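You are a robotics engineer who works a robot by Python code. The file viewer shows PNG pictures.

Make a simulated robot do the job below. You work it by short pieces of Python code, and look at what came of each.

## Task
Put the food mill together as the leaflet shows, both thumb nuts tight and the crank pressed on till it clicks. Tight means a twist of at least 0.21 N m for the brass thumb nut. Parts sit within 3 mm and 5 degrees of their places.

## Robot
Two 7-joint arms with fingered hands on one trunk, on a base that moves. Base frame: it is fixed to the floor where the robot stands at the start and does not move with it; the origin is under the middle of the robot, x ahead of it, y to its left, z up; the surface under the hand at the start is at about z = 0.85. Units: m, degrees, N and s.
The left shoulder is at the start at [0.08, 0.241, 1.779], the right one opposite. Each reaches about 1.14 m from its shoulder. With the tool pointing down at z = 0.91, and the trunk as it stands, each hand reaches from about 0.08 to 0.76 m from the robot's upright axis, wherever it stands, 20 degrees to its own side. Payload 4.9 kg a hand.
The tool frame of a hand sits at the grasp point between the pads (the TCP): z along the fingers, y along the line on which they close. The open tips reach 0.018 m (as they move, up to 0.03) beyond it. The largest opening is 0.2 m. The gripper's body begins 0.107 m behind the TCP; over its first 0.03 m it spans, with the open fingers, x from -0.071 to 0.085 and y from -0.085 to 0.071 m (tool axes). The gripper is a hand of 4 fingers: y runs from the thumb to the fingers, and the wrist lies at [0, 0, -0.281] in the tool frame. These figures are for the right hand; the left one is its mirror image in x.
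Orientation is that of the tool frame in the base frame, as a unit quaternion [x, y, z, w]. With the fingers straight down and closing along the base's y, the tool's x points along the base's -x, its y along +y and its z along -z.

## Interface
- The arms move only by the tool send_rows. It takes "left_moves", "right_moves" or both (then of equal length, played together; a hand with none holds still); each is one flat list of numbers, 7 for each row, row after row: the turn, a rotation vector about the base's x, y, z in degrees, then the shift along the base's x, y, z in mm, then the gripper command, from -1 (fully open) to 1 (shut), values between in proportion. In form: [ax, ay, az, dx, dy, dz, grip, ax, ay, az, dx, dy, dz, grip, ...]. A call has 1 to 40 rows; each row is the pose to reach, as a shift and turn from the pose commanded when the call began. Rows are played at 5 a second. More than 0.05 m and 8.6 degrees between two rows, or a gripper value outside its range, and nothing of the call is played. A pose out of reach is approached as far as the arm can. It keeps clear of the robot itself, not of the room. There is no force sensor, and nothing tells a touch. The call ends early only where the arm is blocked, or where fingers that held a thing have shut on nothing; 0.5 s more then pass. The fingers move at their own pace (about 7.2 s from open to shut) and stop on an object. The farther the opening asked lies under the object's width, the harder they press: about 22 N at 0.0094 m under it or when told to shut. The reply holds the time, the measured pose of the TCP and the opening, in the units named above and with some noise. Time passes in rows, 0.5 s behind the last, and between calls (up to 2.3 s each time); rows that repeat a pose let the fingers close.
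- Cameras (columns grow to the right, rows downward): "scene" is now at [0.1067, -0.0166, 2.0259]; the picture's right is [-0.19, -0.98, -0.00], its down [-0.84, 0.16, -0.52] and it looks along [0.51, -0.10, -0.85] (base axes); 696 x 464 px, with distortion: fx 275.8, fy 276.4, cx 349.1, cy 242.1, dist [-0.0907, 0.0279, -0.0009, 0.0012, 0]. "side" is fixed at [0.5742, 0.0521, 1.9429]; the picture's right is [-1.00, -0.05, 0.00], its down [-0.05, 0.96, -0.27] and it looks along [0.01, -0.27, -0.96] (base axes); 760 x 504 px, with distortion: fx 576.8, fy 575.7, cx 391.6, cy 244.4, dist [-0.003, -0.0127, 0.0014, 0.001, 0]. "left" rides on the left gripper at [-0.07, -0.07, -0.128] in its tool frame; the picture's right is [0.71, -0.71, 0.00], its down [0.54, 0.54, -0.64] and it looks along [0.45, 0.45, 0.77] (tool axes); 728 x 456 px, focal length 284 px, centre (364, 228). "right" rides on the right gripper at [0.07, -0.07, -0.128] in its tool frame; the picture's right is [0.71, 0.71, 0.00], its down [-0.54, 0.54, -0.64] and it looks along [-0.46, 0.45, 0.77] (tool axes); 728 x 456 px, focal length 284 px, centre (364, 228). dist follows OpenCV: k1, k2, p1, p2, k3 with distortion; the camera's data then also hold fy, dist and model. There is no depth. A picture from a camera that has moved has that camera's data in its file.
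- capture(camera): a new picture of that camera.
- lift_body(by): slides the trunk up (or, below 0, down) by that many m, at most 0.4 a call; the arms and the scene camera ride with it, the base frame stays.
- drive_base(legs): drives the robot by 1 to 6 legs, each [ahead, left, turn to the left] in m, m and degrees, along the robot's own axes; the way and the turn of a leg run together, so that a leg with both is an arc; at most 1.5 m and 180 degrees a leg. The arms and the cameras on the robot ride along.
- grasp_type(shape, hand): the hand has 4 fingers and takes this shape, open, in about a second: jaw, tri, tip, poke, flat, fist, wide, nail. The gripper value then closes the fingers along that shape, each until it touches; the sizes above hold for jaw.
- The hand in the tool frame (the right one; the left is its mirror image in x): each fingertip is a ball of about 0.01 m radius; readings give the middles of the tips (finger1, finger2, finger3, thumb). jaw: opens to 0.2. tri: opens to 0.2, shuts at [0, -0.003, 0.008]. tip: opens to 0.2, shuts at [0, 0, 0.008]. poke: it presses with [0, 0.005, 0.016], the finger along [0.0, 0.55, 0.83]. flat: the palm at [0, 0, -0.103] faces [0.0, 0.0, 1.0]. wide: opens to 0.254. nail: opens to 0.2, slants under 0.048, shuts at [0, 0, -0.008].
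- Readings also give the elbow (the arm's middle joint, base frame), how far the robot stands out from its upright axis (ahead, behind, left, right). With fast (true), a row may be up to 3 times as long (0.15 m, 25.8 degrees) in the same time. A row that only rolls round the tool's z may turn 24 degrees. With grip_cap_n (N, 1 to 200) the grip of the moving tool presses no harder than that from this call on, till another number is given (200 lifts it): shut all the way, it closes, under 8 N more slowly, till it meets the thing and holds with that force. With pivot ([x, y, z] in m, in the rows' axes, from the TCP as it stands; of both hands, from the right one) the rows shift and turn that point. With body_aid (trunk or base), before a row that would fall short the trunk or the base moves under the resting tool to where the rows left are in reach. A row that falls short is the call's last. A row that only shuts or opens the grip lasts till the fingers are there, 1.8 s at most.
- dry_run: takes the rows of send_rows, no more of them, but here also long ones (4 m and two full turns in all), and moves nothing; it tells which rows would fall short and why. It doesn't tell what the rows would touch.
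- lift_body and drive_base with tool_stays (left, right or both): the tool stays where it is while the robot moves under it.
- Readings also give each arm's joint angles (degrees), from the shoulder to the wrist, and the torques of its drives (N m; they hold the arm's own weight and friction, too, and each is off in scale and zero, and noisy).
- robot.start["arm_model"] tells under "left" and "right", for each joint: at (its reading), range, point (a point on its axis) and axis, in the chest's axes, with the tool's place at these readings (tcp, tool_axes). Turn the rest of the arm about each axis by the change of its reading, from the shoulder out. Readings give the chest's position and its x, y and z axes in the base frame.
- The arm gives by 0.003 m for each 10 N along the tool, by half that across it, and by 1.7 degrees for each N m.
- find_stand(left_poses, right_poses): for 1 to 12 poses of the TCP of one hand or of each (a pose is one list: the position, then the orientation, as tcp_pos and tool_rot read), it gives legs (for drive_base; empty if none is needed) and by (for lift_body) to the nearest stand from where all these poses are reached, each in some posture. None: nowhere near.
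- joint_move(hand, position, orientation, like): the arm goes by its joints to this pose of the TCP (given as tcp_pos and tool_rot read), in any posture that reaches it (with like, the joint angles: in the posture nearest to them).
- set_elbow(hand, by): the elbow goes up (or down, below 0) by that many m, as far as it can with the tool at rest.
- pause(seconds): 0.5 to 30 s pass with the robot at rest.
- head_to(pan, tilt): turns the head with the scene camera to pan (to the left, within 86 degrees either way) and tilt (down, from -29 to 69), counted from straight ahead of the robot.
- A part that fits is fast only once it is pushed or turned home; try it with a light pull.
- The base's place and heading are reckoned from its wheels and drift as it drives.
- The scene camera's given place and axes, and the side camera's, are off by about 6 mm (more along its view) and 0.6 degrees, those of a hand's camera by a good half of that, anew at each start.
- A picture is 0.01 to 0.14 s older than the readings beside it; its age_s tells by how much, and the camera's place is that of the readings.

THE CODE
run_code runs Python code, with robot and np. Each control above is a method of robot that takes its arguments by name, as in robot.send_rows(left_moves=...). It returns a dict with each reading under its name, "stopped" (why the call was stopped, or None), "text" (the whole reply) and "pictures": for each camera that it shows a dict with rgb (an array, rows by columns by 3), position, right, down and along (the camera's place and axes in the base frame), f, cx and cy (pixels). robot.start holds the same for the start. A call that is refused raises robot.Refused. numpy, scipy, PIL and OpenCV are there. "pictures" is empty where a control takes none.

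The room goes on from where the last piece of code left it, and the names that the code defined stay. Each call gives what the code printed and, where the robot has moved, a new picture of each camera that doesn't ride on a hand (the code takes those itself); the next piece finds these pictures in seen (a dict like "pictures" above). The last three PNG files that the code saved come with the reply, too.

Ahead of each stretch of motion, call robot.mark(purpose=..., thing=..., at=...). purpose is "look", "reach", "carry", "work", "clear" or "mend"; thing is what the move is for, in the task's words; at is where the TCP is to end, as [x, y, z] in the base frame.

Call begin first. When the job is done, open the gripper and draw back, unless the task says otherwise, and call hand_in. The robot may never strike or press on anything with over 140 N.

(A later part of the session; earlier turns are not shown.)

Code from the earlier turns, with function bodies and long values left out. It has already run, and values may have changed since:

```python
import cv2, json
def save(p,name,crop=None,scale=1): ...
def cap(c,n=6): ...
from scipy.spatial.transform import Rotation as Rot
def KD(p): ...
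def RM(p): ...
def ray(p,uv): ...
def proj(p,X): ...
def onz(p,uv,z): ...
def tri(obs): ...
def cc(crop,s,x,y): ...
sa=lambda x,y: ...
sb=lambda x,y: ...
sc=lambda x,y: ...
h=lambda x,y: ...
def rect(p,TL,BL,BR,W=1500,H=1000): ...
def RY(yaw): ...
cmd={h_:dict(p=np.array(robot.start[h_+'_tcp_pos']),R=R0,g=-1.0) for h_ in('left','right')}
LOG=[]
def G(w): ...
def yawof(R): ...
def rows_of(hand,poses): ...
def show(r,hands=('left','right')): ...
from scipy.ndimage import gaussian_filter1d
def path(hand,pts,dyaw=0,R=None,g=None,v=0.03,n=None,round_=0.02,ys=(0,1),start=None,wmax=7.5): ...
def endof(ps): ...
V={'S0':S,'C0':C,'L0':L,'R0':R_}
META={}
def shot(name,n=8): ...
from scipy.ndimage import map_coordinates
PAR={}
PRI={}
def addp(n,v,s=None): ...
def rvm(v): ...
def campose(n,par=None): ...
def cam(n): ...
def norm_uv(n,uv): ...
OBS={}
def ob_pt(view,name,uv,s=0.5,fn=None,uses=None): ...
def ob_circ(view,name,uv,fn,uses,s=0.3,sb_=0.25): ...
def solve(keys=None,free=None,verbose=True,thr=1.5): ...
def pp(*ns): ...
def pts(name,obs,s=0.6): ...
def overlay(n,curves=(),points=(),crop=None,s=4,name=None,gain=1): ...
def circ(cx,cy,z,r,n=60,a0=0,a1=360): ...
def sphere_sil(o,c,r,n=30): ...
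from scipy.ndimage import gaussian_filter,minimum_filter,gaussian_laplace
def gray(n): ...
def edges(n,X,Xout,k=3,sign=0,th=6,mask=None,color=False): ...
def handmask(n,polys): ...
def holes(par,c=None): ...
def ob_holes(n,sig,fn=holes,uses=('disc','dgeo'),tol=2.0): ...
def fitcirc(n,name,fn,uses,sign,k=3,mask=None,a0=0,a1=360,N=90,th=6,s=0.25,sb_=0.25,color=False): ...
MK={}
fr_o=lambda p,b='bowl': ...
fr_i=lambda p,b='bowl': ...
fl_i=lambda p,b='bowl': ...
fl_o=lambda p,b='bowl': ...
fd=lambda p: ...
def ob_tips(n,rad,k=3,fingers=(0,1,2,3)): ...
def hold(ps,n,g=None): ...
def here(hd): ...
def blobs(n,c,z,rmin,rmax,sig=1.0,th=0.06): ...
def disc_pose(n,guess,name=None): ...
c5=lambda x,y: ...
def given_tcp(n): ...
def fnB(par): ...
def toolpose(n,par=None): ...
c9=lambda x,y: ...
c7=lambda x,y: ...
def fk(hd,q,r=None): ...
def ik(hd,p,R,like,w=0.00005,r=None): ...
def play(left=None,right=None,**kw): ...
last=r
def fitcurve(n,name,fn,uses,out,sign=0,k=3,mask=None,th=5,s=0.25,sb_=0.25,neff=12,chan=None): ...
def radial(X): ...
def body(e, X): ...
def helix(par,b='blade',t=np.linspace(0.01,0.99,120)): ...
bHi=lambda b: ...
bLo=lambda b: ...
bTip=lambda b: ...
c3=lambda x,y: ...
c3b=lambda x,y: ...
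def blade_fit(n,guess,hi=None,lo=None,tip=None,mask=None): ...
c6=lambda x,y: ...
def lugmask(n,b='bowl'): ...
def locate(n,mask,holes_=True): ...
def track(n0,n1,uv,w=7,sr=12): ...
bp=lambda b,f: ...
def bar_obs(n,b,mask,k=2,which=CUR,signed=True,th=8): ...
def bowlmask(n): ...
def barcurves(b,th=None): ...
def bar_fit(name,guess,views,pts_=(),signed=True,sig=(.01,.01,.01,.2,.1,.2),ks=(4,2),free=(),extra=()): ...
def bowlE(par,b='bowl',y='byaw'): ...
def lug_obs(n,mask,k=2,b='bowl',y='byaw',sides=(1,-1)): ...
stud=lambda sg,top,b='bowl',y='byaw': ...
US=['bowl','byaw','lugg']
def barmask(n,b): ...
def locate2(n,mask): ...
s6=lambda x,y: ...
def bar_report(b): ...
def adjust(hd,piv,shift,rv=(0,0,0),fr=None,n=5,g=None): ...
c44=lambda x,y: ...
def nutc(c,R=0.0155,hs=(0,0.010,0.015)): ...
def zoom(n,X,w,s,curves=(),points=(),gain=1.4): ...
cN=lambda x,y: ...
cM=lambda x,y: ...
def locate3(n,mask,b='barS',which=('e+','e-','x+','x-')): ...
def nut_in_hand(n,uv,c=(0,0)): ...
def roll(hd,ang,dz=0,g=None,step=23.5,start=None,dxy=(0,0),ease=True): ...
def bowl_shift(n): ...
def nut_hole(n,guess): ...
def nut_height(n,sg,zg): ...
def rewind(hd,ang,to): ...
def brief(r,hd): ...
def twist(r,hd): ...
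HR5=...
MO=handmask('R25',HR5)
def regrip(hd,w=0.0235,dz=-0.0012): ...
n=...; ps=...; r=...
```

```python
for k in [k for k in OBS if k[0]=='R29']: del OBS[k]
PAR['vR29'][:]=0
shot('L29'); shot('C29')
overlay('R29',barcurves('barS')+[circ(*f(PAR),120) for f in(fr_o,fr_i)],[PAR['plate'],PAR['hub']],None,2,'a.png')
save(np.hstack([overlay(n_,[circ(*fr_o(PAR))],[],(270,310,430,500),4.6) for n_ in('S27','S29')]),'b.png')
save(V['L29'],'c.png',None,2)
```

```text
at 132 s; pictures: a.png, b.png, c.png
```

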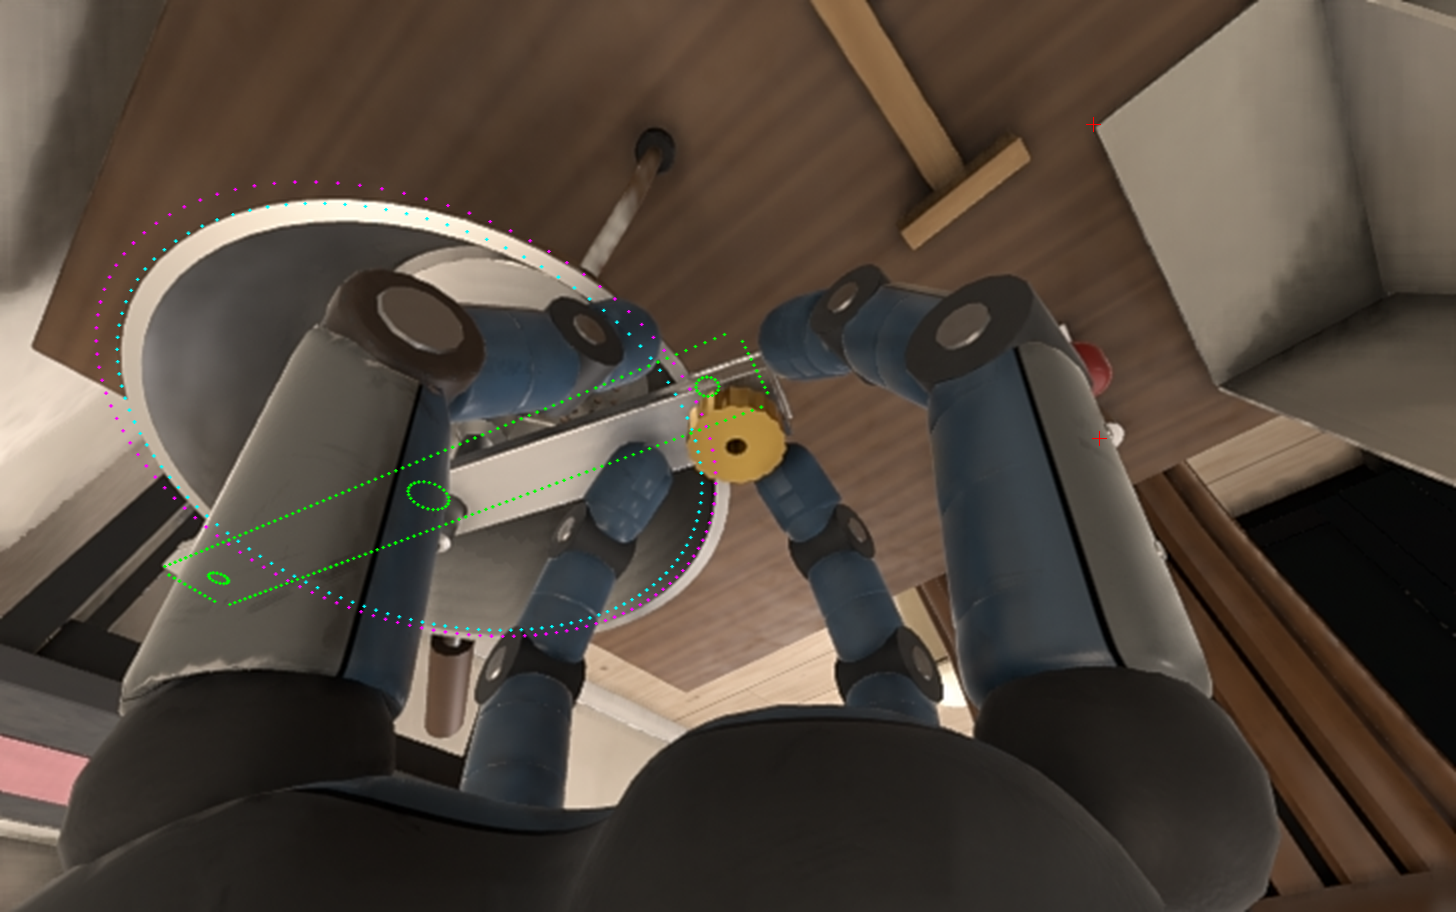

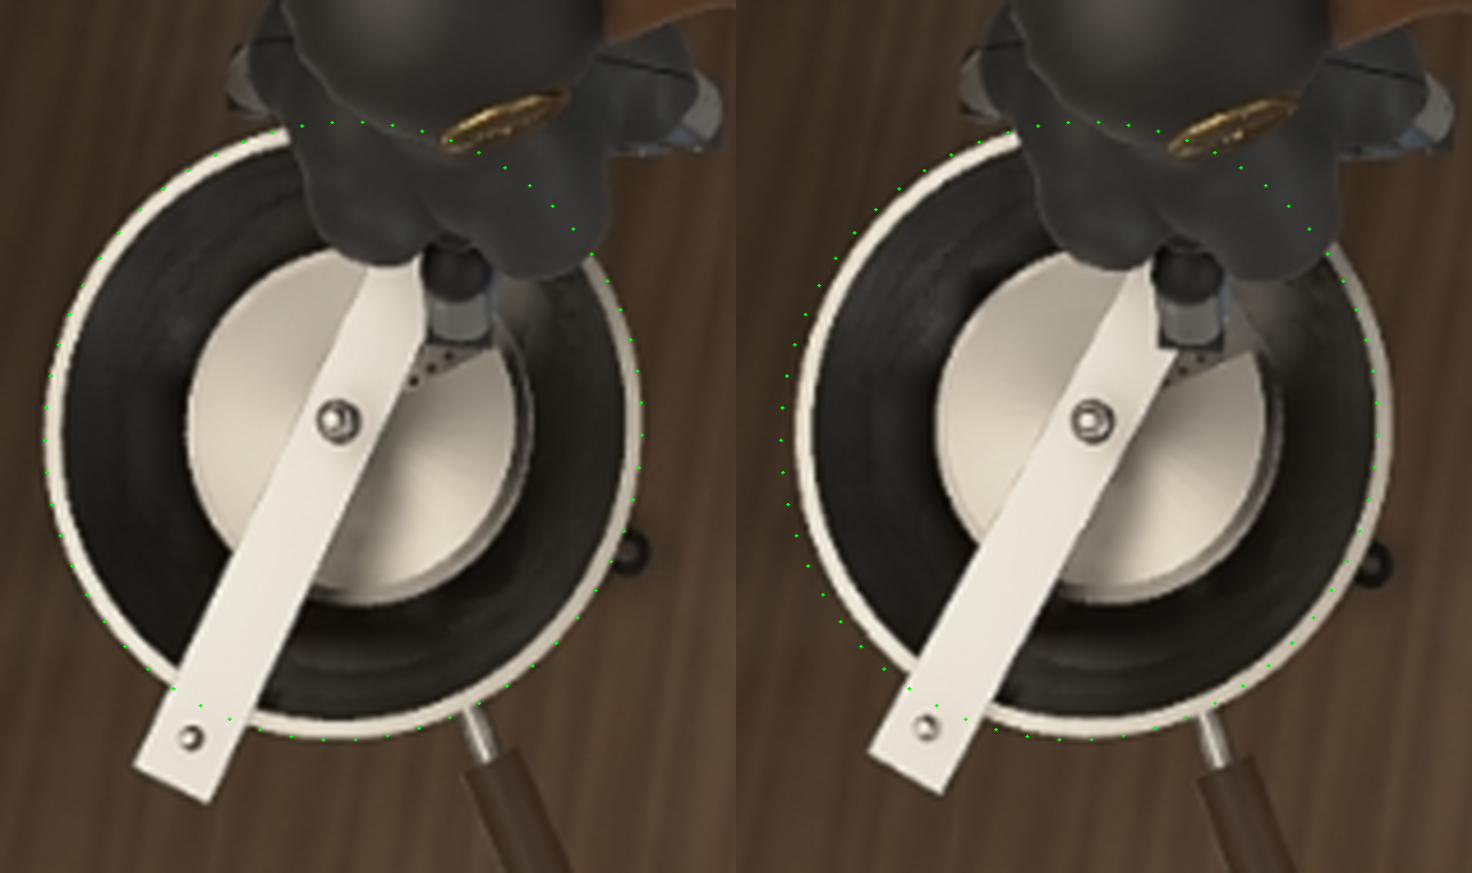

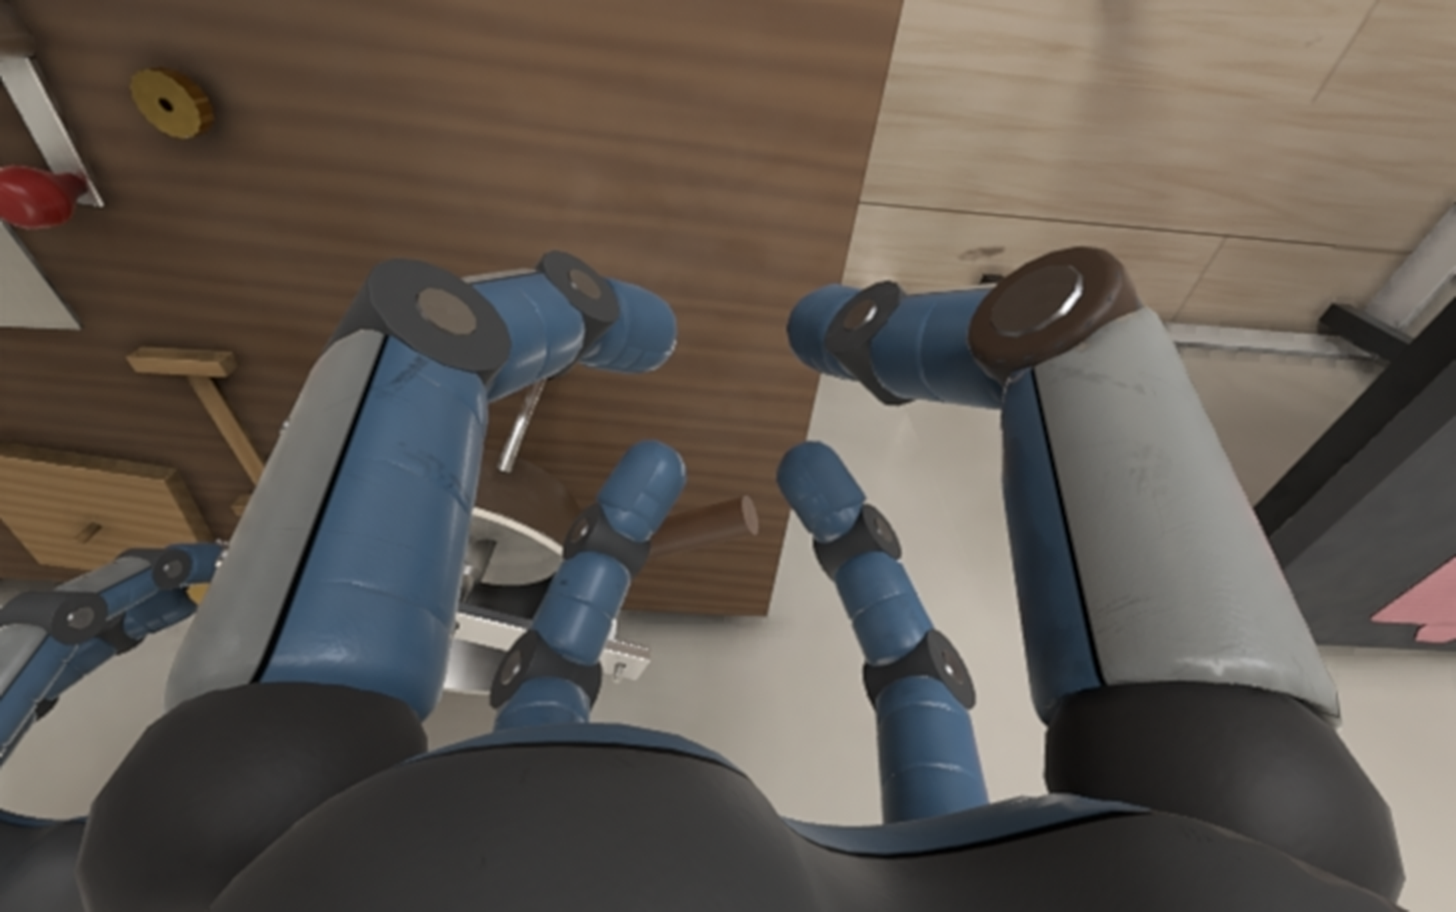

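```python
OBS_OLD=dict(OBS); OBS.clear(); BOWL0=PAR['bowl'].copy(); BY0=PAR['byaw'].copy()
def smask(polys):
    m=np.zeros((504,760),np.uint8)
    for q in polys: cv2.fillPoly(m,[np.array(q,np.int32)],1)
    return m>0
def relocate(sv,sm,hv=None,hm=None,extra=(),swhich=('e+','x+','x-')):
    PRI['bowl']=(np.r_[PAR['bowl'][:2],BOWL0[2]],np.array([.01,.01,.00005])); PRI['barS']=(np.r_[PAR['barS'][:2],BOWL0[2]+.008,0,0,PAR['barS'][5]],np.array([.01,.01,.0001,.001,.001,.1]))
    OBS[(None,'link')]=(None,lambda par,o,R:np.r_[(par['barS'][:2]-par['bowl'][:2])/0.0006,(par['barS'][5]-par['byaw'][0])/0.006],['bowl','barS','byaw'])
    for k in(4,2,2):
        keys=[(None,'link')]+list(extra)
        for n,m in((sv,sm),(hv,hm)):
            if n is None: continue
            for nm,f,sg in(('rimo',fr_o,-1),('rimi',fr_i,1)):
                if fitcirc(n,nm,f,['bowl','bgeo'],sg,k,m|barmask(n,PAR['barS']),th=8,sb_=0.5,N=180)>4: keys.append((n,nm))
        if sv: keys+=bar_obs(sv,'barS',sm|smask([[(300,362),(400,362),(400,446),(300,446)]]),min(k,3),swhich)
        solve(keys,['bowl','barS','byaw']+(['v'+hv] if hv else []),k==2 and True)
    print('bowl',PAR['bowl'],'yaw',np.degrees(PAR['byaw']),'studs',stud(1,1)(PAR),stud(-1,1)(PAR))
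    if hv: tp,Rt=toolpose(hv); print(hv,'tcp',tp,'fit-cmd',((tp-META[hv]['cp'])*1000).round(1)); return tp,Rt
PAR['bowl'][:2]+=[-0.0055,-0.0003]; PAR['barS'][:2]+=[-0.0065,-0.001]; PAR['barS'][5]=np.radians(-116); PAR['byaw'][0]=np.radians(-116)
SMR=smask([[(315,260),(435,260),(435,350),(405,378),(385,392),(358,392),(355,374),(330,368),(315,335)]])
pts('plate',{'R29':h(1094,126)})
uv=nut_hole('R29',onz(cam('R29'),h(736,446),1.0095))
addp('nutRz',[1.0095],0.0006); ob_pt('R29','nutR',uv,0.4,lambda par:np.r_[stud(1,1)(par)[:2],par['nutRz'][0]],US+['nutRz'])
tp,Rt=relocate('S29',SMR,'R29',MO,[('R29','plate'),('R29','nutR')])
print('nut',onz(cam('R29'),uv,1.0095),'rel tcp',onz(cam('R29'),uv,1.0095)-tp)
overlay('R29',barcurves('barS')+[circ(*f(PAR),120) for f in(fr_o,fr_i)],[PAR['plate'],np.r_[stud(1,1)(PAR)[:2],1.0095]],(40,40,580,340),2.7,'a.png');
```

```text
rms 0.23 it 2
rms 0.23 it 2
bowl [0.6478 0.0448 0.9844] yaw [-115.7134] studs [ 0.5993 -0.0559  1.003 ] [0.6963 0.1455 1.003 ]
R29 tcp [ 0.6106 -0.0571  1.0128] fit-cmd [1.5 0.2 0.5]
nut [ 0.5992 -0.056   1.0095] rel tcp [-0.0113  0.0012 -0.0033]
at 132 s; pictures: a.png
```

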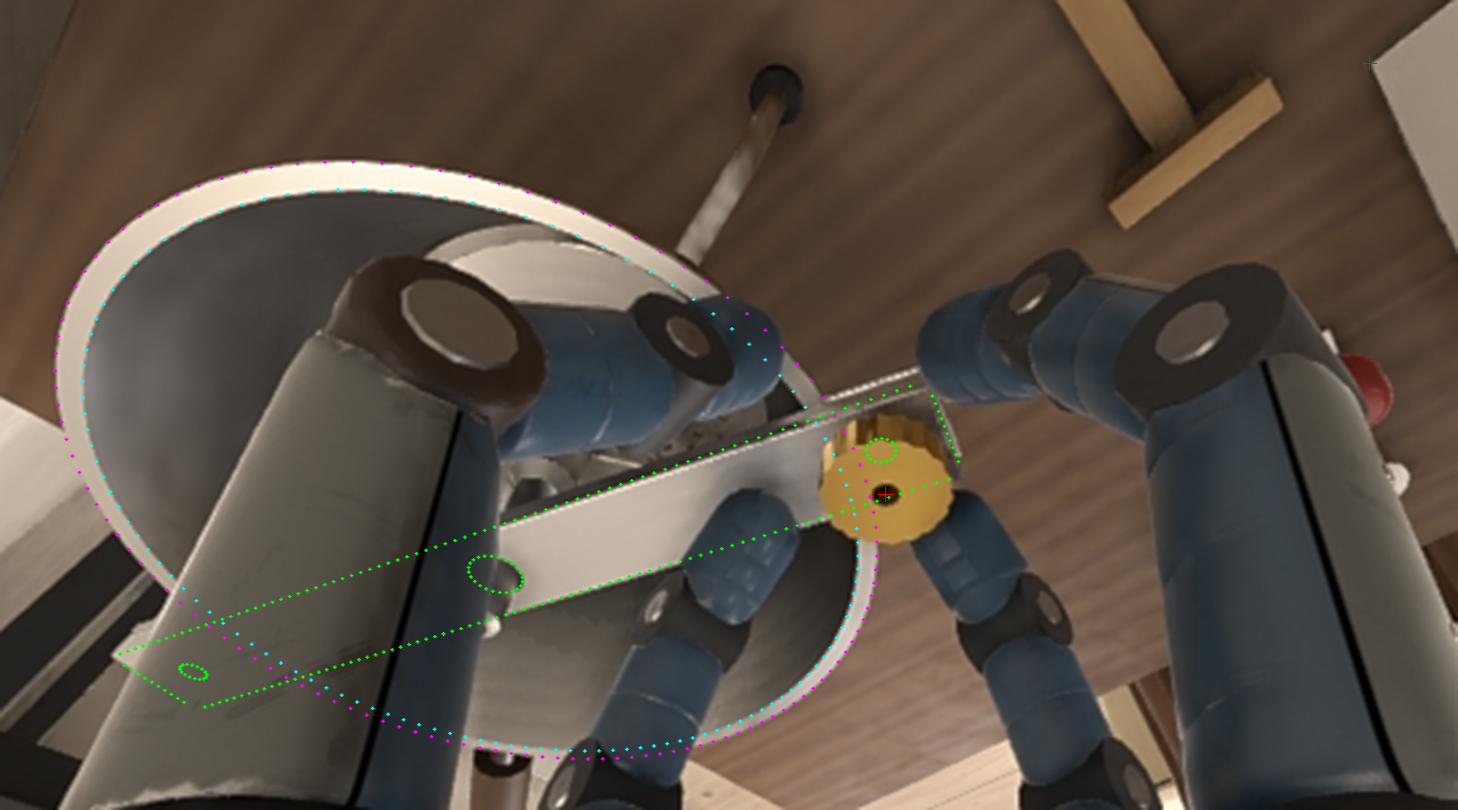

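```python
tp,Rt=toolpose('R29');o,_=campose('R29')
save(np.hstack([overlay(n_,[],[],(290,150,430,280),5.3,gain=1.3) for n_ in('R28','R29')]),'a.png')
overlay('R29',barcurves('barS')+[sphere_sil(o,tp+Rt@t,0.01) for t in np.array(last['right_fingertips'])]+nutc(np.r_[stud(1,1)(PAR)[:2],1.0095],0.015,(0,)),[],(290,150,430,280),9,'b.png',gain=1.3);
```

```text
at 132 s; pictures: a.png, b.png
```

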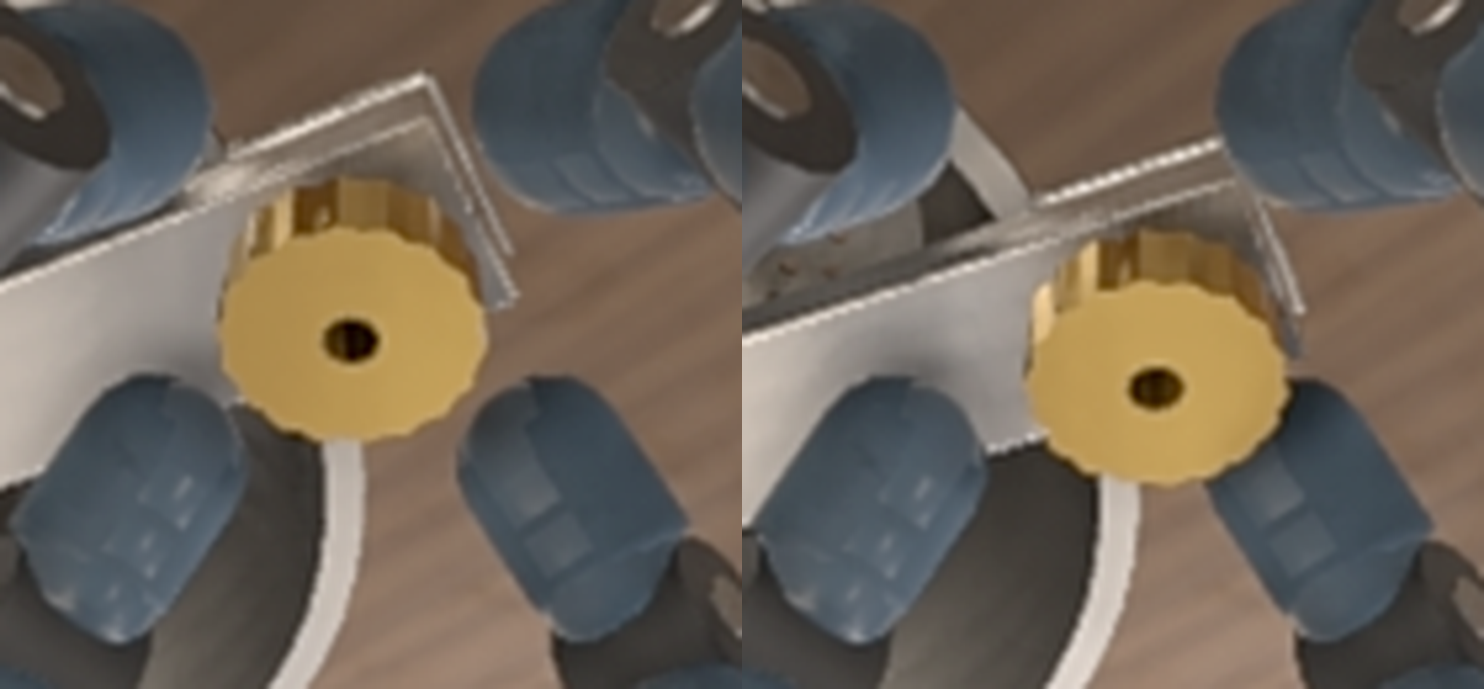

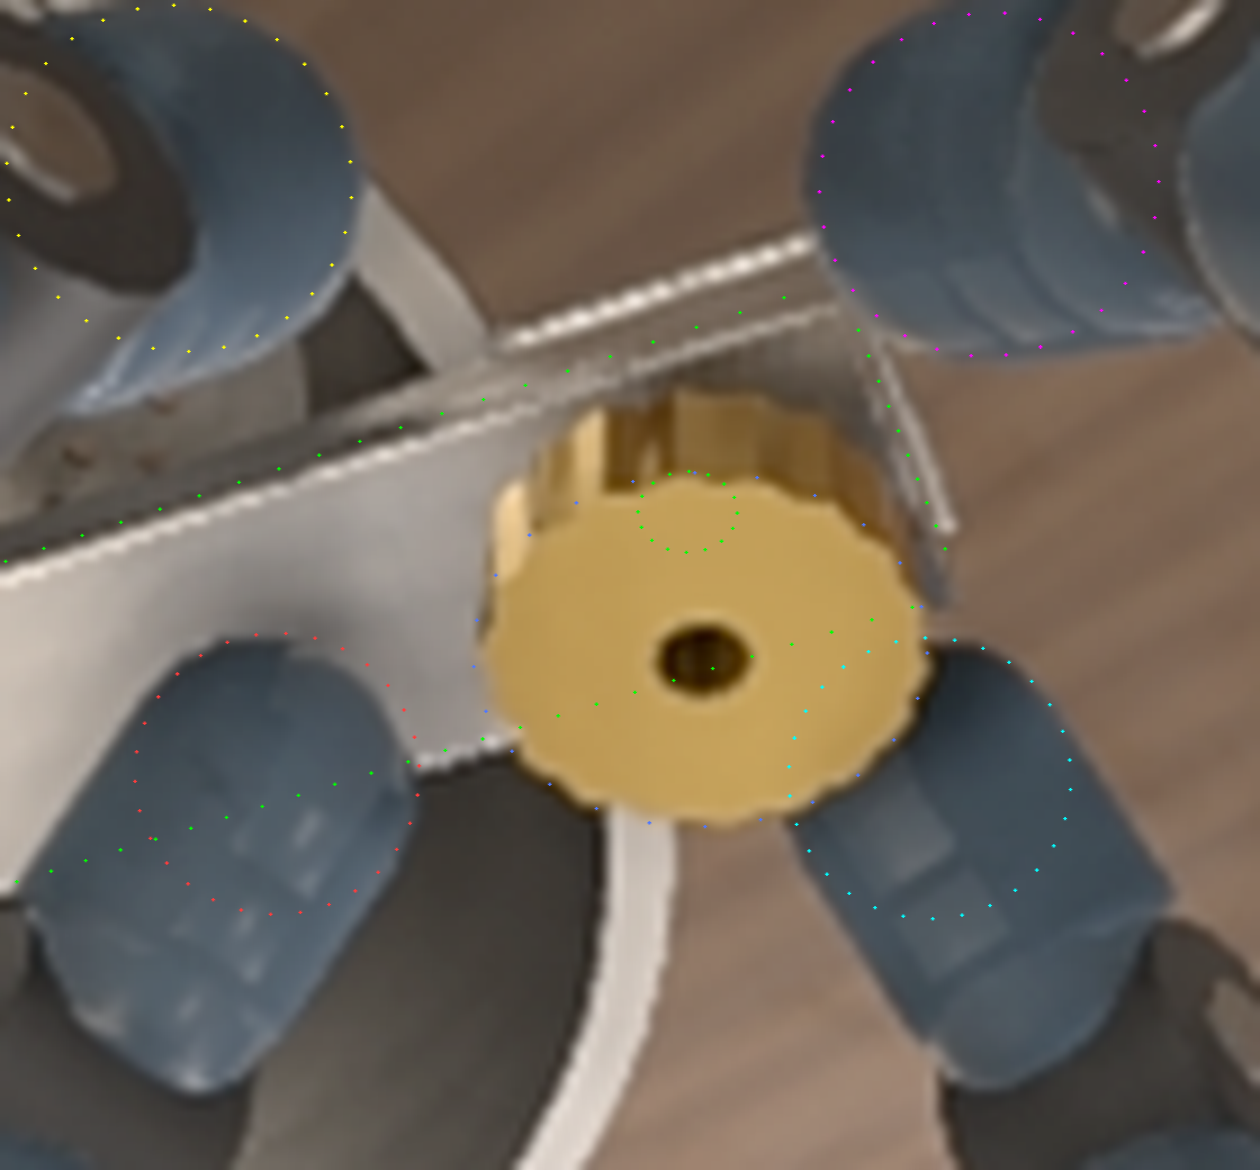

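```python
robot.mark(purpose='mend',thing='thumb nut',at=[0.5993,-0.0559,1.014])
r=play(right=path('right',[cmd['right']['p']+[-0.0108,0.0012,0.0012]],n=3),quiet=True); brief(r,'right')
shot('R30');shot('S30')
def nut_obs(n,sg,z,sz=0.002):
    s_=stud(sg,1)(PAR); uv=nut_hole(n,[s_[0],s_[1],z]); addp('nz'+n,[z],sz)
    ob_pt(n,'nut',uv,0.3,lambda par:np.r_[stud(sg,1)(par)[:2],par['nz'+n][0]],US+['nz'+n]); return uv
def survey(hv,sv,sg,z,sm,hm):
    tp,Rt=relocate(sv,sm,hv,hm); zz=nut_height(hv,sg,z); print('nut rel tcp mm',((np.r_[stud(sg,1)(PAR)[:2],zz]-tp)*1000).round(1)); return tp,zz
tp,zz=survey('R30','S30',1,1.0095,SMR,MO)
overlay('R30',barcurves('barS'),[],(290,140,430,260),5,'b.png');
```

```text
133.4 None z [0.5977, -0.058, 1.0126] cmd [ 0.5983 -0.0561  1.0135] w 0.0458 q7 -153.9 tq [0.23, 21.11, 1.6, 12.78, 0.05, 0.07, -0.06] 
    tips [[0.0338, 0.0004, 0.0082], [-0.0003, 0.032, 0.0085], [-0.0323, 0.0004, 0.0086], [0.0005, -0.0339, 0.0077]] twist 0.3
rms 0.22 it 2
rms 0.22 it 1
bowl [0.6478 0.0448 0.9844] yaw [-115.2613] studs [ 0.6001 -0.0563  1.003 ] [0.6955 0.1458 1.003 ]
R30 tcp [ 0.5992 -0.0579  1.0138] fit-cmd [ 0.9 -1.8  0.3]
nut top [ 0.5997 -0.0566  1.0105] lateral miss mm 0.6 [352.6 212.2]
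nut rel tcp mm [ 1.   1.6 -3.2]
at 133 s; pictures: scene, side, b.png
```

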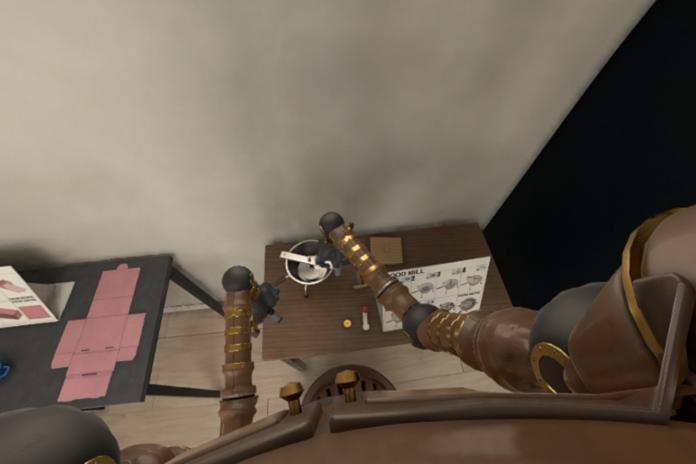

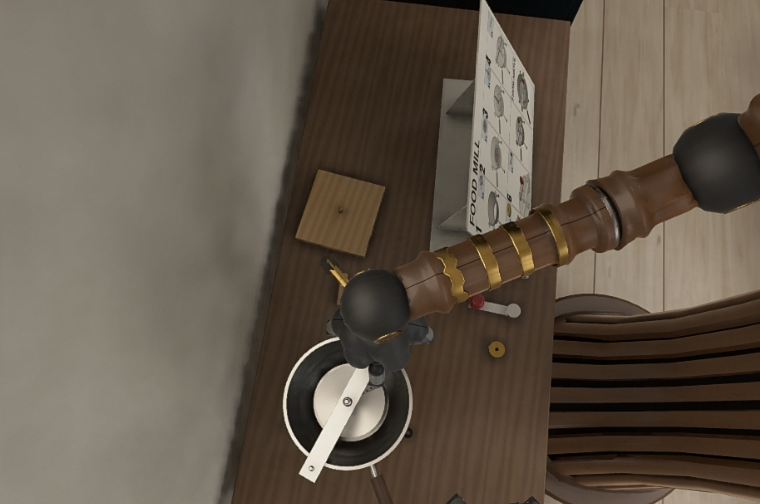

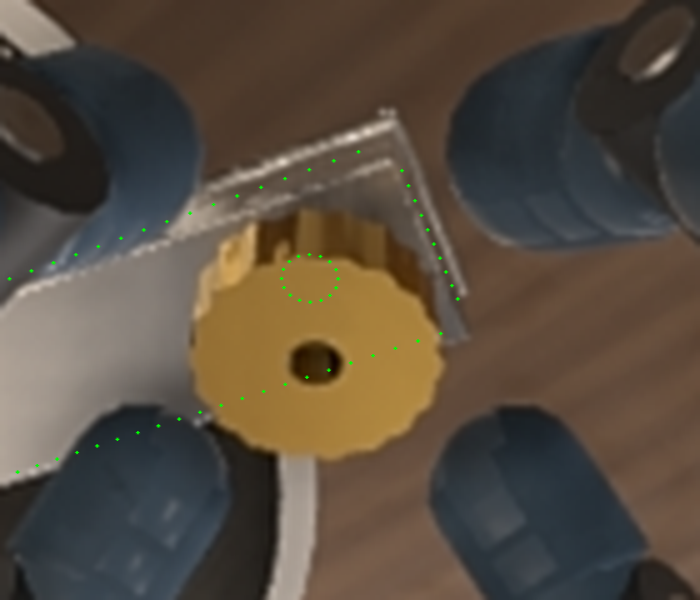

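```python
PAR['byaw'][0]=np.radians(-115.8)
robot.mark(purpose='work',thing='thumb nut',at=[0.5993,-0.0559,1.011])
def stroke(hd,parts,dz,tq0,first=True,dxy=(0,0),w=0.0235,lim=0.11):
    done=0
    for i,a in enumerate(parts):
        ps=regrip(hd,w) if (i==0 and first) else []
        ps=ps+roll(hd,a,dz=dz*a/sum(parts),dxy=dxy if i==0 else (0,0),start=endof(ps) if ps else None)
        r=play(**{hd:ps},quiet=True); brief(r,hd); done+=a
        if r['stopped'] or abs(twist(r,hd))>4 or abs(r[hd+'_joint torques'][6]-tq0)>lim: return done,True
    return done,False
print(stroke('right',[110,103,103],-0.0014,-0.04,dxy=(0,0.0005)))
shot('R31');shot('S31')
def bowl_shift(n,ref='S30'):
    for u in((311,469),(287,385),(402,440)): track(ref,n,np.array(u,float),12,6)
    print()
bowl_shift('S31')
overlay('R31',barcurves('barS'),[],None,1.5,'b.png');
```

```text
136.1 None z [0.5987, -0.0547, 1.0133] cmd [ 0.5983 -0.0556  1.013 ] w 0.0291 q7 -46.2 tq [1.2, 21.7, 0.94, 13.45, -0.19, -0.08, -0.02] 
    tips [[0.0202, -0.0006, 0.0067], [0.0002, 0.0201, 0.006], [-0.0205, 0.0003, 0.0077], [0.0004, -0.021, 0.0054]] twist -0.5
137.8 None z [0.5988, -0.0549, 1.0125] cmd [ 0.5983 -0.0556  1.0126] w 0.0285 q7 54.9 tq [-0.02, 19.41, -0.7, 12.36, 0.54, -0.38, -0.02] 
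    tips [[0.0202, -0.0006, 0.0067], [0.0002, 0.0201, 0.006], [-0.0205, 0.0003, 0.0077], [0.0013, -0.0217, 0.0062]] twist 0.1
139.5 None z [0.5993, -0.056, 1.0115] cmd [ 0.5983 -0.0556  1.0121] w 0.0283 q7 155.1 tq [-0.09, 21.62, -1.02, 13.08, 0.62, -0.01, 0.1] 
    tips [[0.0201, 0.0034, 0.0059], [-0.0026, 0.0197, 0.0058], [-0.0211, -0.0029, 0.0074], [0.0013, -0.0217, 0.0062]] twist 7.1
(316, True)
track [-0.2  -0.15] 0.99; track [0.01 0.04] 1.0; track [0.04 0.06] 1.0;
at 139 s; pictures: scene, side, b.png
```

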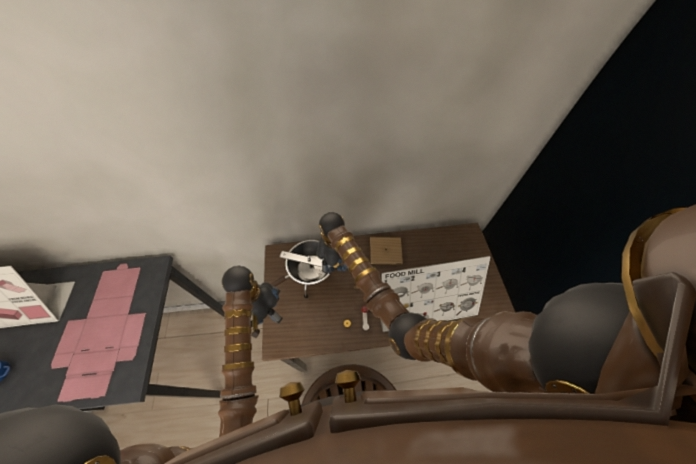

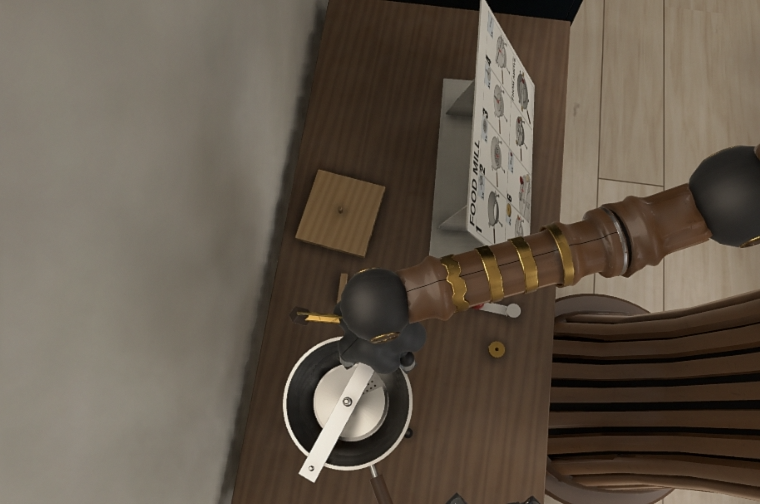

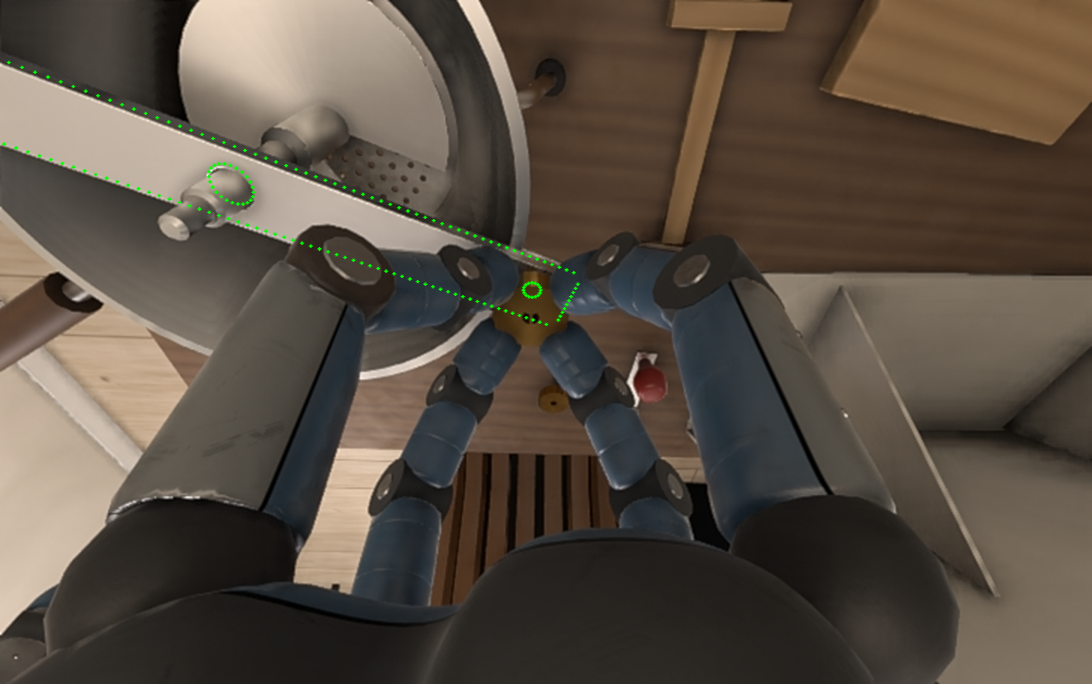

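```python
n='R31'; tp,Rt=locate3(n,MK['R21'],which=()); nut_height(n,1,1.0085); print(yawof(cmd['right']['R']),yawof(Rot.from_quat(last['right_tool_rot'])))
save(np.hstack([overlay(n_,[],[],(270,140,440,290),4.4,gain=1.6) for n_ in('R25','R31')]),'a.png')
print([ (r_['right_joint torques'][6]) for r_ in LOG]); print([ (r_['left_joint torques'][6]) for r_ in LOG])
print(last['text'])
```

```text
rms 0.29 it 1
R31 fit-cmd [ 1.4 -1.1  0.5] read-cmd [ 1.  -0.4 -0.6] cam-cmd [-0.5 -0.9  1.2]
rms 0.29 it 0
R31 tcp [ 0.5997 -0.0567  1.0126] fit-cmd [ 1.4 -1.1  0.5] [132.38   0.16   0.25]
nut top [ 0.5992 -0.056   1.0089] lateral miss mm 0.2 [353.6 211.7]
[132.    0.    0.2] [132.4587   0.1174   0.3022]
[-0.12, -0.08, -0.05, -0.05, -0.02, -0.07, -0.09, 0.03, -0.07, -0.1, -0.03, 0.02, -0.01, -0.09, -0.06, 0.01, -0.06, -0.07, -0.02, 0.0, -0.03, -0.02, -0.04, 0.0, -0.05, -0.05, -0.05, 0.0, -0.01, -0.02, -0.08, -0.05, -0.04, -0.04, -0.08, -0.01, -0.02, -0.05, -0.05, 0.0, 0.0, -0.05, -0.01, -0.06, -0.02, -0.02, 0.1]
[-0.31, -0.39, -0.4, -0.45, -0.35, -0.24, -0.5, -0.4, -0.39, -0.44, -0.21, -0.44, -0.46, -0.36, -0.43, -0.45, -0.43, -0.46, -0.34, -0.55, -0.44, -0.34, -0.44, -0.48, -0.45, -0.4, -0.51, -0.31, -0.39, -0.49, -0.33, -0.54, -0.39, -0.27, -0.33, -0.31, -0.4, -0.25, -0.41, -0.45, -0.5, -0.4, -0.4, -0.41, -0.42, -0.43, -0.36]
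clock: 139.5
left_tcp_pos: [0.4367, 0.2213, 1.0694]
left_tool_rot: [0.924, 0.383, -0.001, -0.001]
left_width: 0.0506
left_shape: jaw
left_fingertips: [[-0.0345, 0.0008, 0.0079], [0.0, 0.0338, 0.0075], [0.0336, 0.0002, 0.0076], [0.0004, -0.0345, 0.0072]]
left_joint angles: [-7.2, -12.9, 3.3, 111.1, 0.8, -98.2, -40.8]
left_joint torques: [-0.66, 9.08, 3.6, 10.71, 0.02, -0.01, -0.36]
left_elbow: [0.022, 0.2519, 1.3319]
right_tcp_pos: [0.5993, -0.056, 1.0115]
right_tool_rot: [0.915, -0.403, -0.002, -0.002]
right_width: 0.0283
right_shape: jaw
right_fingertips: [[0.0201, 0.0034, 0.0059], [-0.0026, 0.0197, 0.0058], [-0.0211, -0.0029, 0.0074], [0.0013, -0.0217, 0.0062]]
right_joint angles: [-28.1, 12.6, 10.9, 75.5, -2.1, -87.9, 155.1]
right_joint torques: [-0.09, 21.62, -1.02, 13.08, 0.62, -0.01, 0.1]
right_elbow: [0.2069, -0.1821, 1.3521]
right joints allow a turn about the tool's z of: [20.0, -330.0]
trunk travel left (down, up): [-0.797, 0.043]
robot x, y, heading: [0.0009, 0.0035, 0.2]
stands out: [0.727, 0.3, 0.329, 0.347]
chest position: [0.0039, 0.0011, 1.7773]
chest axes: [[1.0, 0.0, -0.0023], [0.0, 1.0, -0.0001], [0.0023, 0.0001, 1.0]]
head pan, tilt: [-11.1, 58.5]
at 139 s; pictures: a.png
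```

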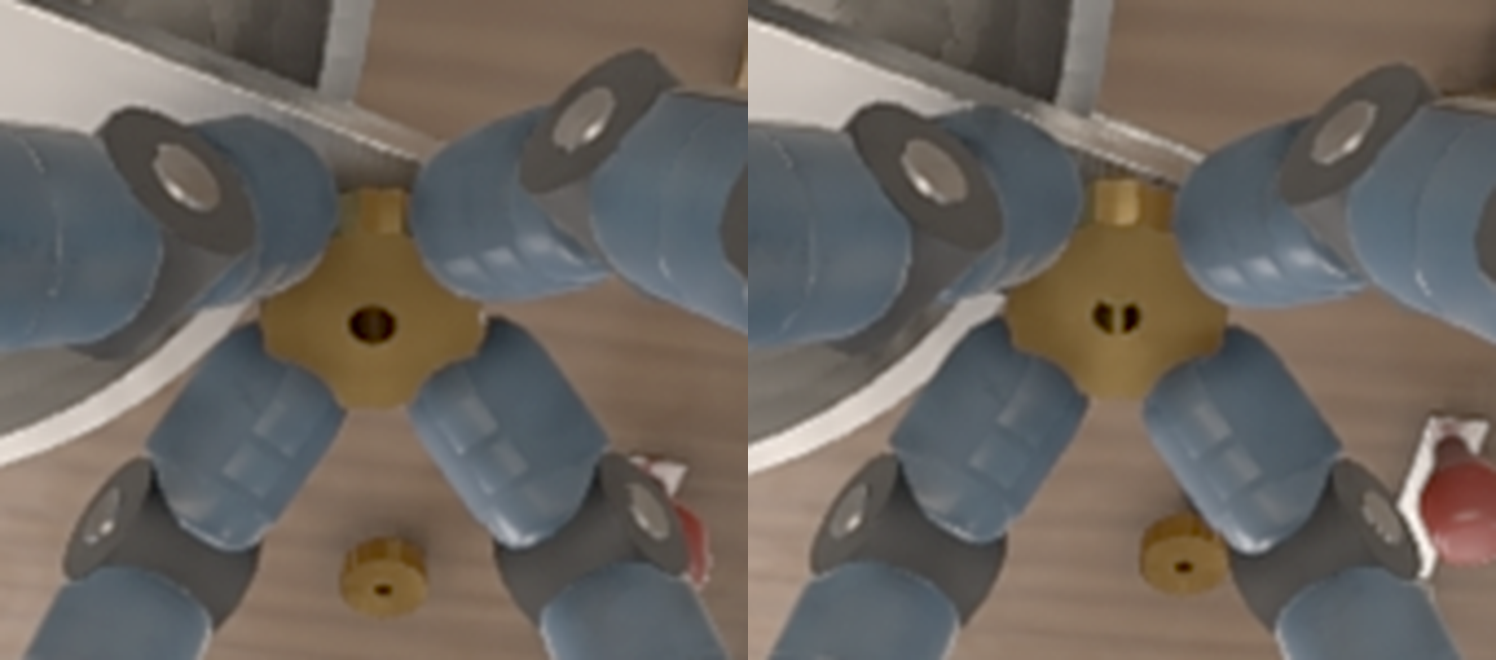

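```python
def rewind(hd,ang,to,lift=0.006):
    c=cmd[hd]; ps=[(c['p'].copy(),c['R'],G(0.046))]; d=np.array(to)-c['p']
    ps.append((c['p']+[0,0,lift],c['R'],G(0.046)))
    ps+=roll(hd,-ang,dz=d[2],dxy=d[:2],start=endof(ps))
    return ps+[(np.array(to,float),ps[-1][1],G(0.046))]
r=play(right=rewind('right',160,[0.5983,-0.0556,1.0128]),quiet=True); brief(r,'right')
shot('R32');shot('S32'); bowl_shift('S32')
n='R32'; tp,Rt=locate3(n,MO,which=()); zz=nut_height(n,1,1.0085)
def knurl(n,c,Rn=0.015):
    """radial profile of the nut's top edge by azimuth (base frame)"""
    a=np.radians(np.arange(0,360,1.5)); rr=np.arange(0.011,0.0185,0.0001)
    X=np.stack([c[0]+np.outer(np.cos(a),rr),c[1]+np.outer(np.sin(a),rr),np.full((len(a),len(rr)),c[2])],-1); uv=proj(cam(n),X.reshape(-1,3))
    return np.stack([map_coordinates(V[n]['rgb'][...,i].astype(float),[uv[:,1],uv[:,0]],order=3).reshape(len(a),len(rr)) for i in range(3)],-1)
overlay(n,barcurves('barS'),[],(270,130,450,280),6,'b.png',gain=1.3);
```

```text
143.0 None z [0.5972, -0.0562, 1.0124] cmd [ 0.5983 -0.0556  1.0128] w 0.0451 q7 -1.2 tq [0.16, 21.53, 0.84, 13.56, 0.01, -0.05, 0.0] 
    tips [[0.0325, -0.0004, 0.0077], [0.0, 0.0326, 0.0083], [-0.0331, -0.0001, 0.0074], [0.0002, -0.0319, 0.0089]] twist -0.0
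track [-0.21 -0.17] 0.99; track [0.01 0.04] 1.0; track [0.04 0.07] 1.0; 
rms 0.63 it 2
R32 fit-cmd [-0.5  0.2 -1. ] read-cmd [-1.1 -0.6 -0.4] cam-cmd [ 0.8  1.1 -1.7]
rms 0.63 it 0
R32 tcp [ 0.5978 -0.0554  1.0118] fit-cmd [-0.5  0.2 -1. ] [-67.8   -0.14  -0.03]
nut top [ 0.5991 -0.0559  1.0081] lateral miss mm 0.1 [354.8 212.9]
at 143 s; pictures: scene, side, b.png
```

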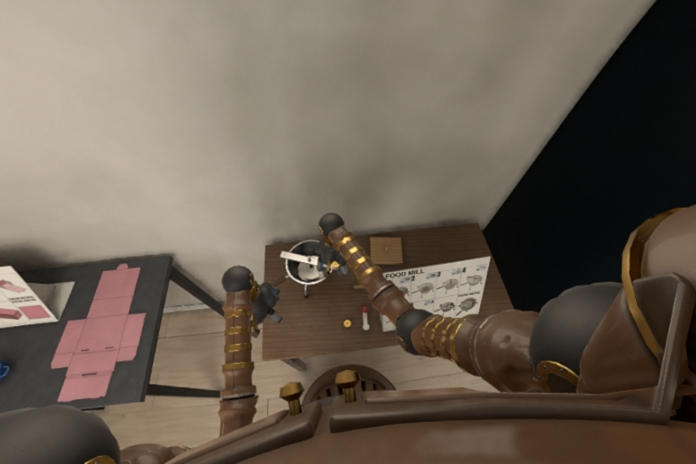

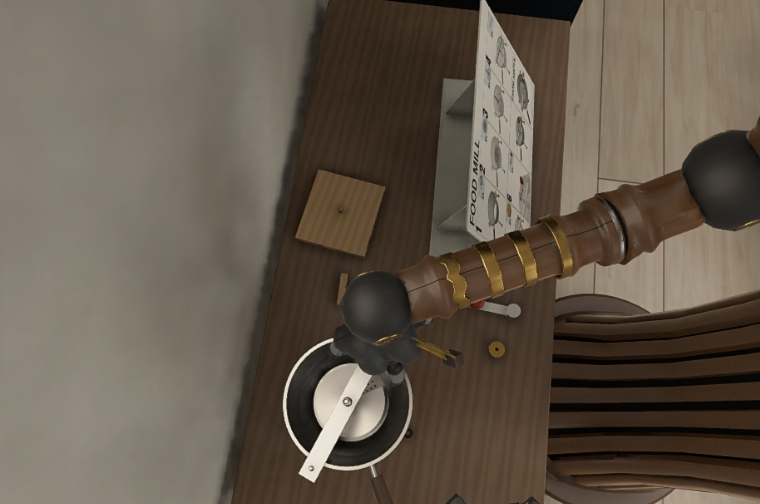

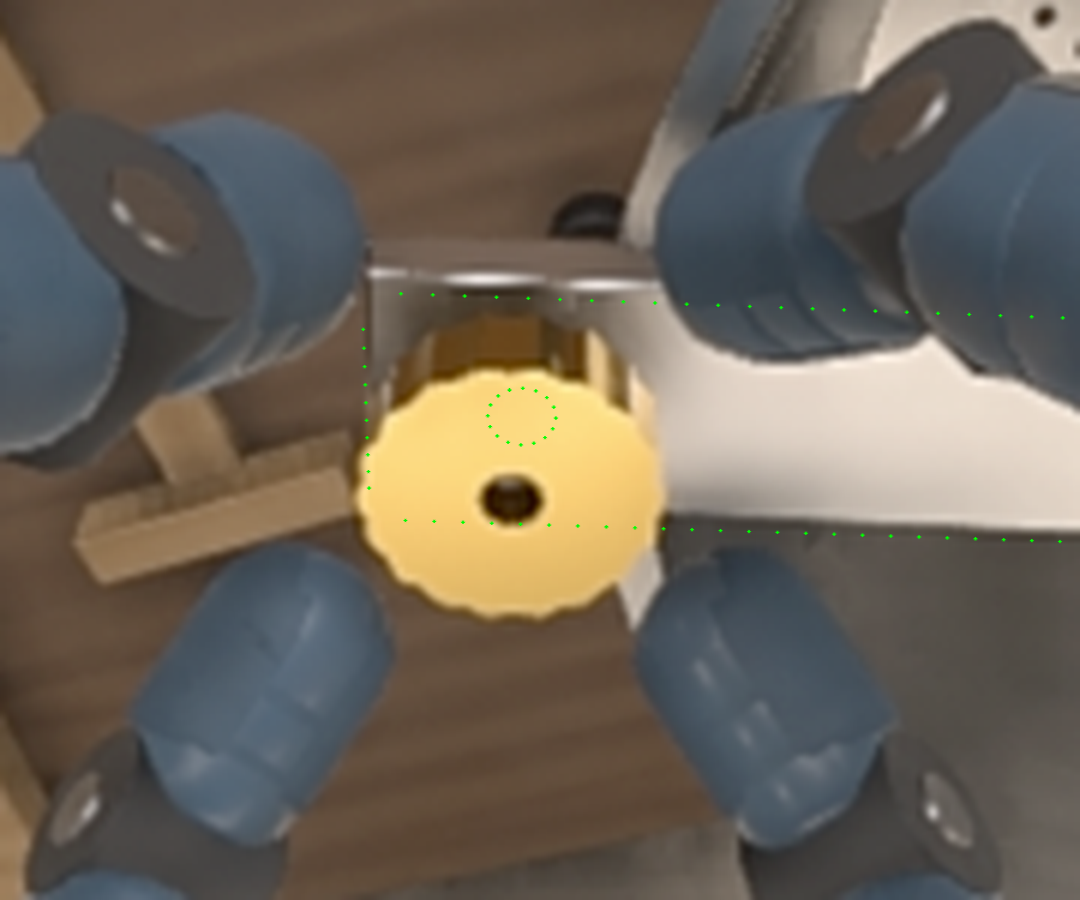

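```python
def knurl_phase(n,sg,z,closed=True,N=None,verbose=False):
    s_=stud(sg,1)(PAR); c=onz(cam(n),nut_hole(n,[s_[0],s_[1],z]),z); A=knurl(n,c); Y=A[...,0]-A[...,2]; a=np.arange(0,360,1.5); rr=np.arange(0.011,0.0185,0.0001)
    d=-gaussian_filter1d(Y,3,order=1,axis=1); d=np.clip(d[:,22:58],0,None)**3; R_e=(d*rr[22:58]).sum(1)/(d.sum(1)+1e-9)
    yaw=yawof(Rot.from_matrix(toolpose(n)[1]))[0]; w=np.ones(len(a))
    if closed: w=np.clip((np.abs((a-yaw+45)%90-45)-24)/10,0,1)
    sm=gaussian_filter1d(R_e*w,7,mode='wrap')/(gaussian_filter1d(w,7,mode='wrap')+1e-6); e=(R_e-sm)*w
    if N is None: return [(k,round(abs((e*np.exp(1j*k*np.radians(a))).sum()/w.sum())*2000,2)) for k in range(14,26)]
    F=(e*np.exp(1j*N*np.radians(a))).sum()/w.sum(); return round(np.degrees(np.angle(F))/N,1),round(abs(F)*2000,2)
print(knurl_phase('R32',1,1.0081,False))
NK=max(knurl_phase('R32',1,1.0081,False),key=lambda t:t[1])[0]; print(NK,knurl_phase('R32',1,1.0081,False,NK),knurl_phase('R31',1,1.0085,True,NK))
TS=[]
def tstep(hd,sg,a,n,first=False,w=0.0,dz=0,dxy=(0,0)):
    ps=regrip(hd,w) if first else []
    ps=ps+roll(hd,a,dz=dz,dxy=dxy,step=6,start=endof(ps) if ps else None,ease=False)
    r=play(**{hd:ps},quiet=True); brief(r,hd); shot(n,4); shot('S'+n[1:],3)
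    lag=(yawof(Rot.from_matrix(toolpose(n)[1]))[0]-yawof(cmd[hd]['R'])[0]+180)%360-180
    print('    lag',round(lag,2),'knurl',knurl_phase(n,sg,1.0083,True,NK),end=' '); TS.append(n); return r
for i in range(3):
    r=tstep('right',1,7,'R%d'%(33+i),first=i==0,dz=-0.0005 if i==0 else 0,dxy=(0.0005,0) if i==0 else (0,0)); bowl_shift('S%d'%(33+i))
    if r['right_joint torques'][6]>0.27: break
save(np.hstack([overlay(n_,[],[],(290,150,420,280),3.8,gain=1.3) for n_ in TS[-3:]]),'a.png')
```

```text
[(14, np.float64(0.06)), (15, np.float64(0.06)), (16, np.float64(0.05)), (17, np.float64(0.05)), (18, np.float64(0.15)), (19, np.float64(0.05)), (20, np.float64(0.01)), (21, np.float64(0.03)), (22, np.float64(0.03)), (23, np.float64(0.02)), (24, np.float64(0.01)), (25, np.float64(0.01))]
18 (np.float64(5.9), np.float64(0.15)) (np.float64(-8.4), np.float64(0.14))
145.1 None z [0.5978, -0.0574, 1.0126] cmd [ 0.5988 -0.0556  1.0123] w 0.0256 q7 5.8 tq [-1.18, 23.67, -0.39, 14.8, 0.54, 0.85, 0.07] 
    tips [[0.0224, -0.0024, 0.0067], [-0.0022, 0.0219, 0.0071], [-0.0189, 0.0009, 0.0059], [0.0007, -0.0189, 0.0068]] twist -0.2
    lag -0.02 knurl (np.float64(6.2), np.float64(0.16)) track [-0.09  0.35] 0.98; track [0.04 0.17] 1.0; track [-0.25  0.59] 0.98; 
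145.8 None z [0.5973, -0.0577, 1.0124] cmd [ 0.5988 -0.0556  1.0123] w 0.0247 q7 12.3 tq [-1.61, 25.06, -0.47, 14.62, 0.86, 1.26, 0.14] 
    tips [[0.0223, -0.0037, 0.0069], [-0.0009, 0.0219, 0.0067], [-0.0182, -0.0021, 0.0058], [0.0007, -0.0189, 0.0068]] twist 0.4
    lag 0.37 knurl (np.float64(5.9), np.float64(0.1)) track [-0.1   0.36] 0.98; track [0.04 0.17] 1.0; track [-0.23  0.62] 0.98; 
146.7 None z [0.5981, -0.0574, 1.0108] cmd [ 0.5988 -0.0556  1.0123] w 0.0247 q7 19.3 tq [-1.57, 24.61, -0.78, 14.98, 0.72, 1.25, 0.1] 
    tips [[0.0205, -0.004, 0.0068], [0.0004, 0.0228, 0.007], [-0.0189, 0.0, 0.0069], [0.0, -0.0184, 0.0078]] twist -3.0
    lag 0.24 knurl (np.float64(8.4), np.float64(0.18)) track [-0.2  -0.04] 0.99; track [0.01 0.04] 1.0; track [0.12 0.19] 0.99;
at 147 s; pictures: scene, side, a.png
```

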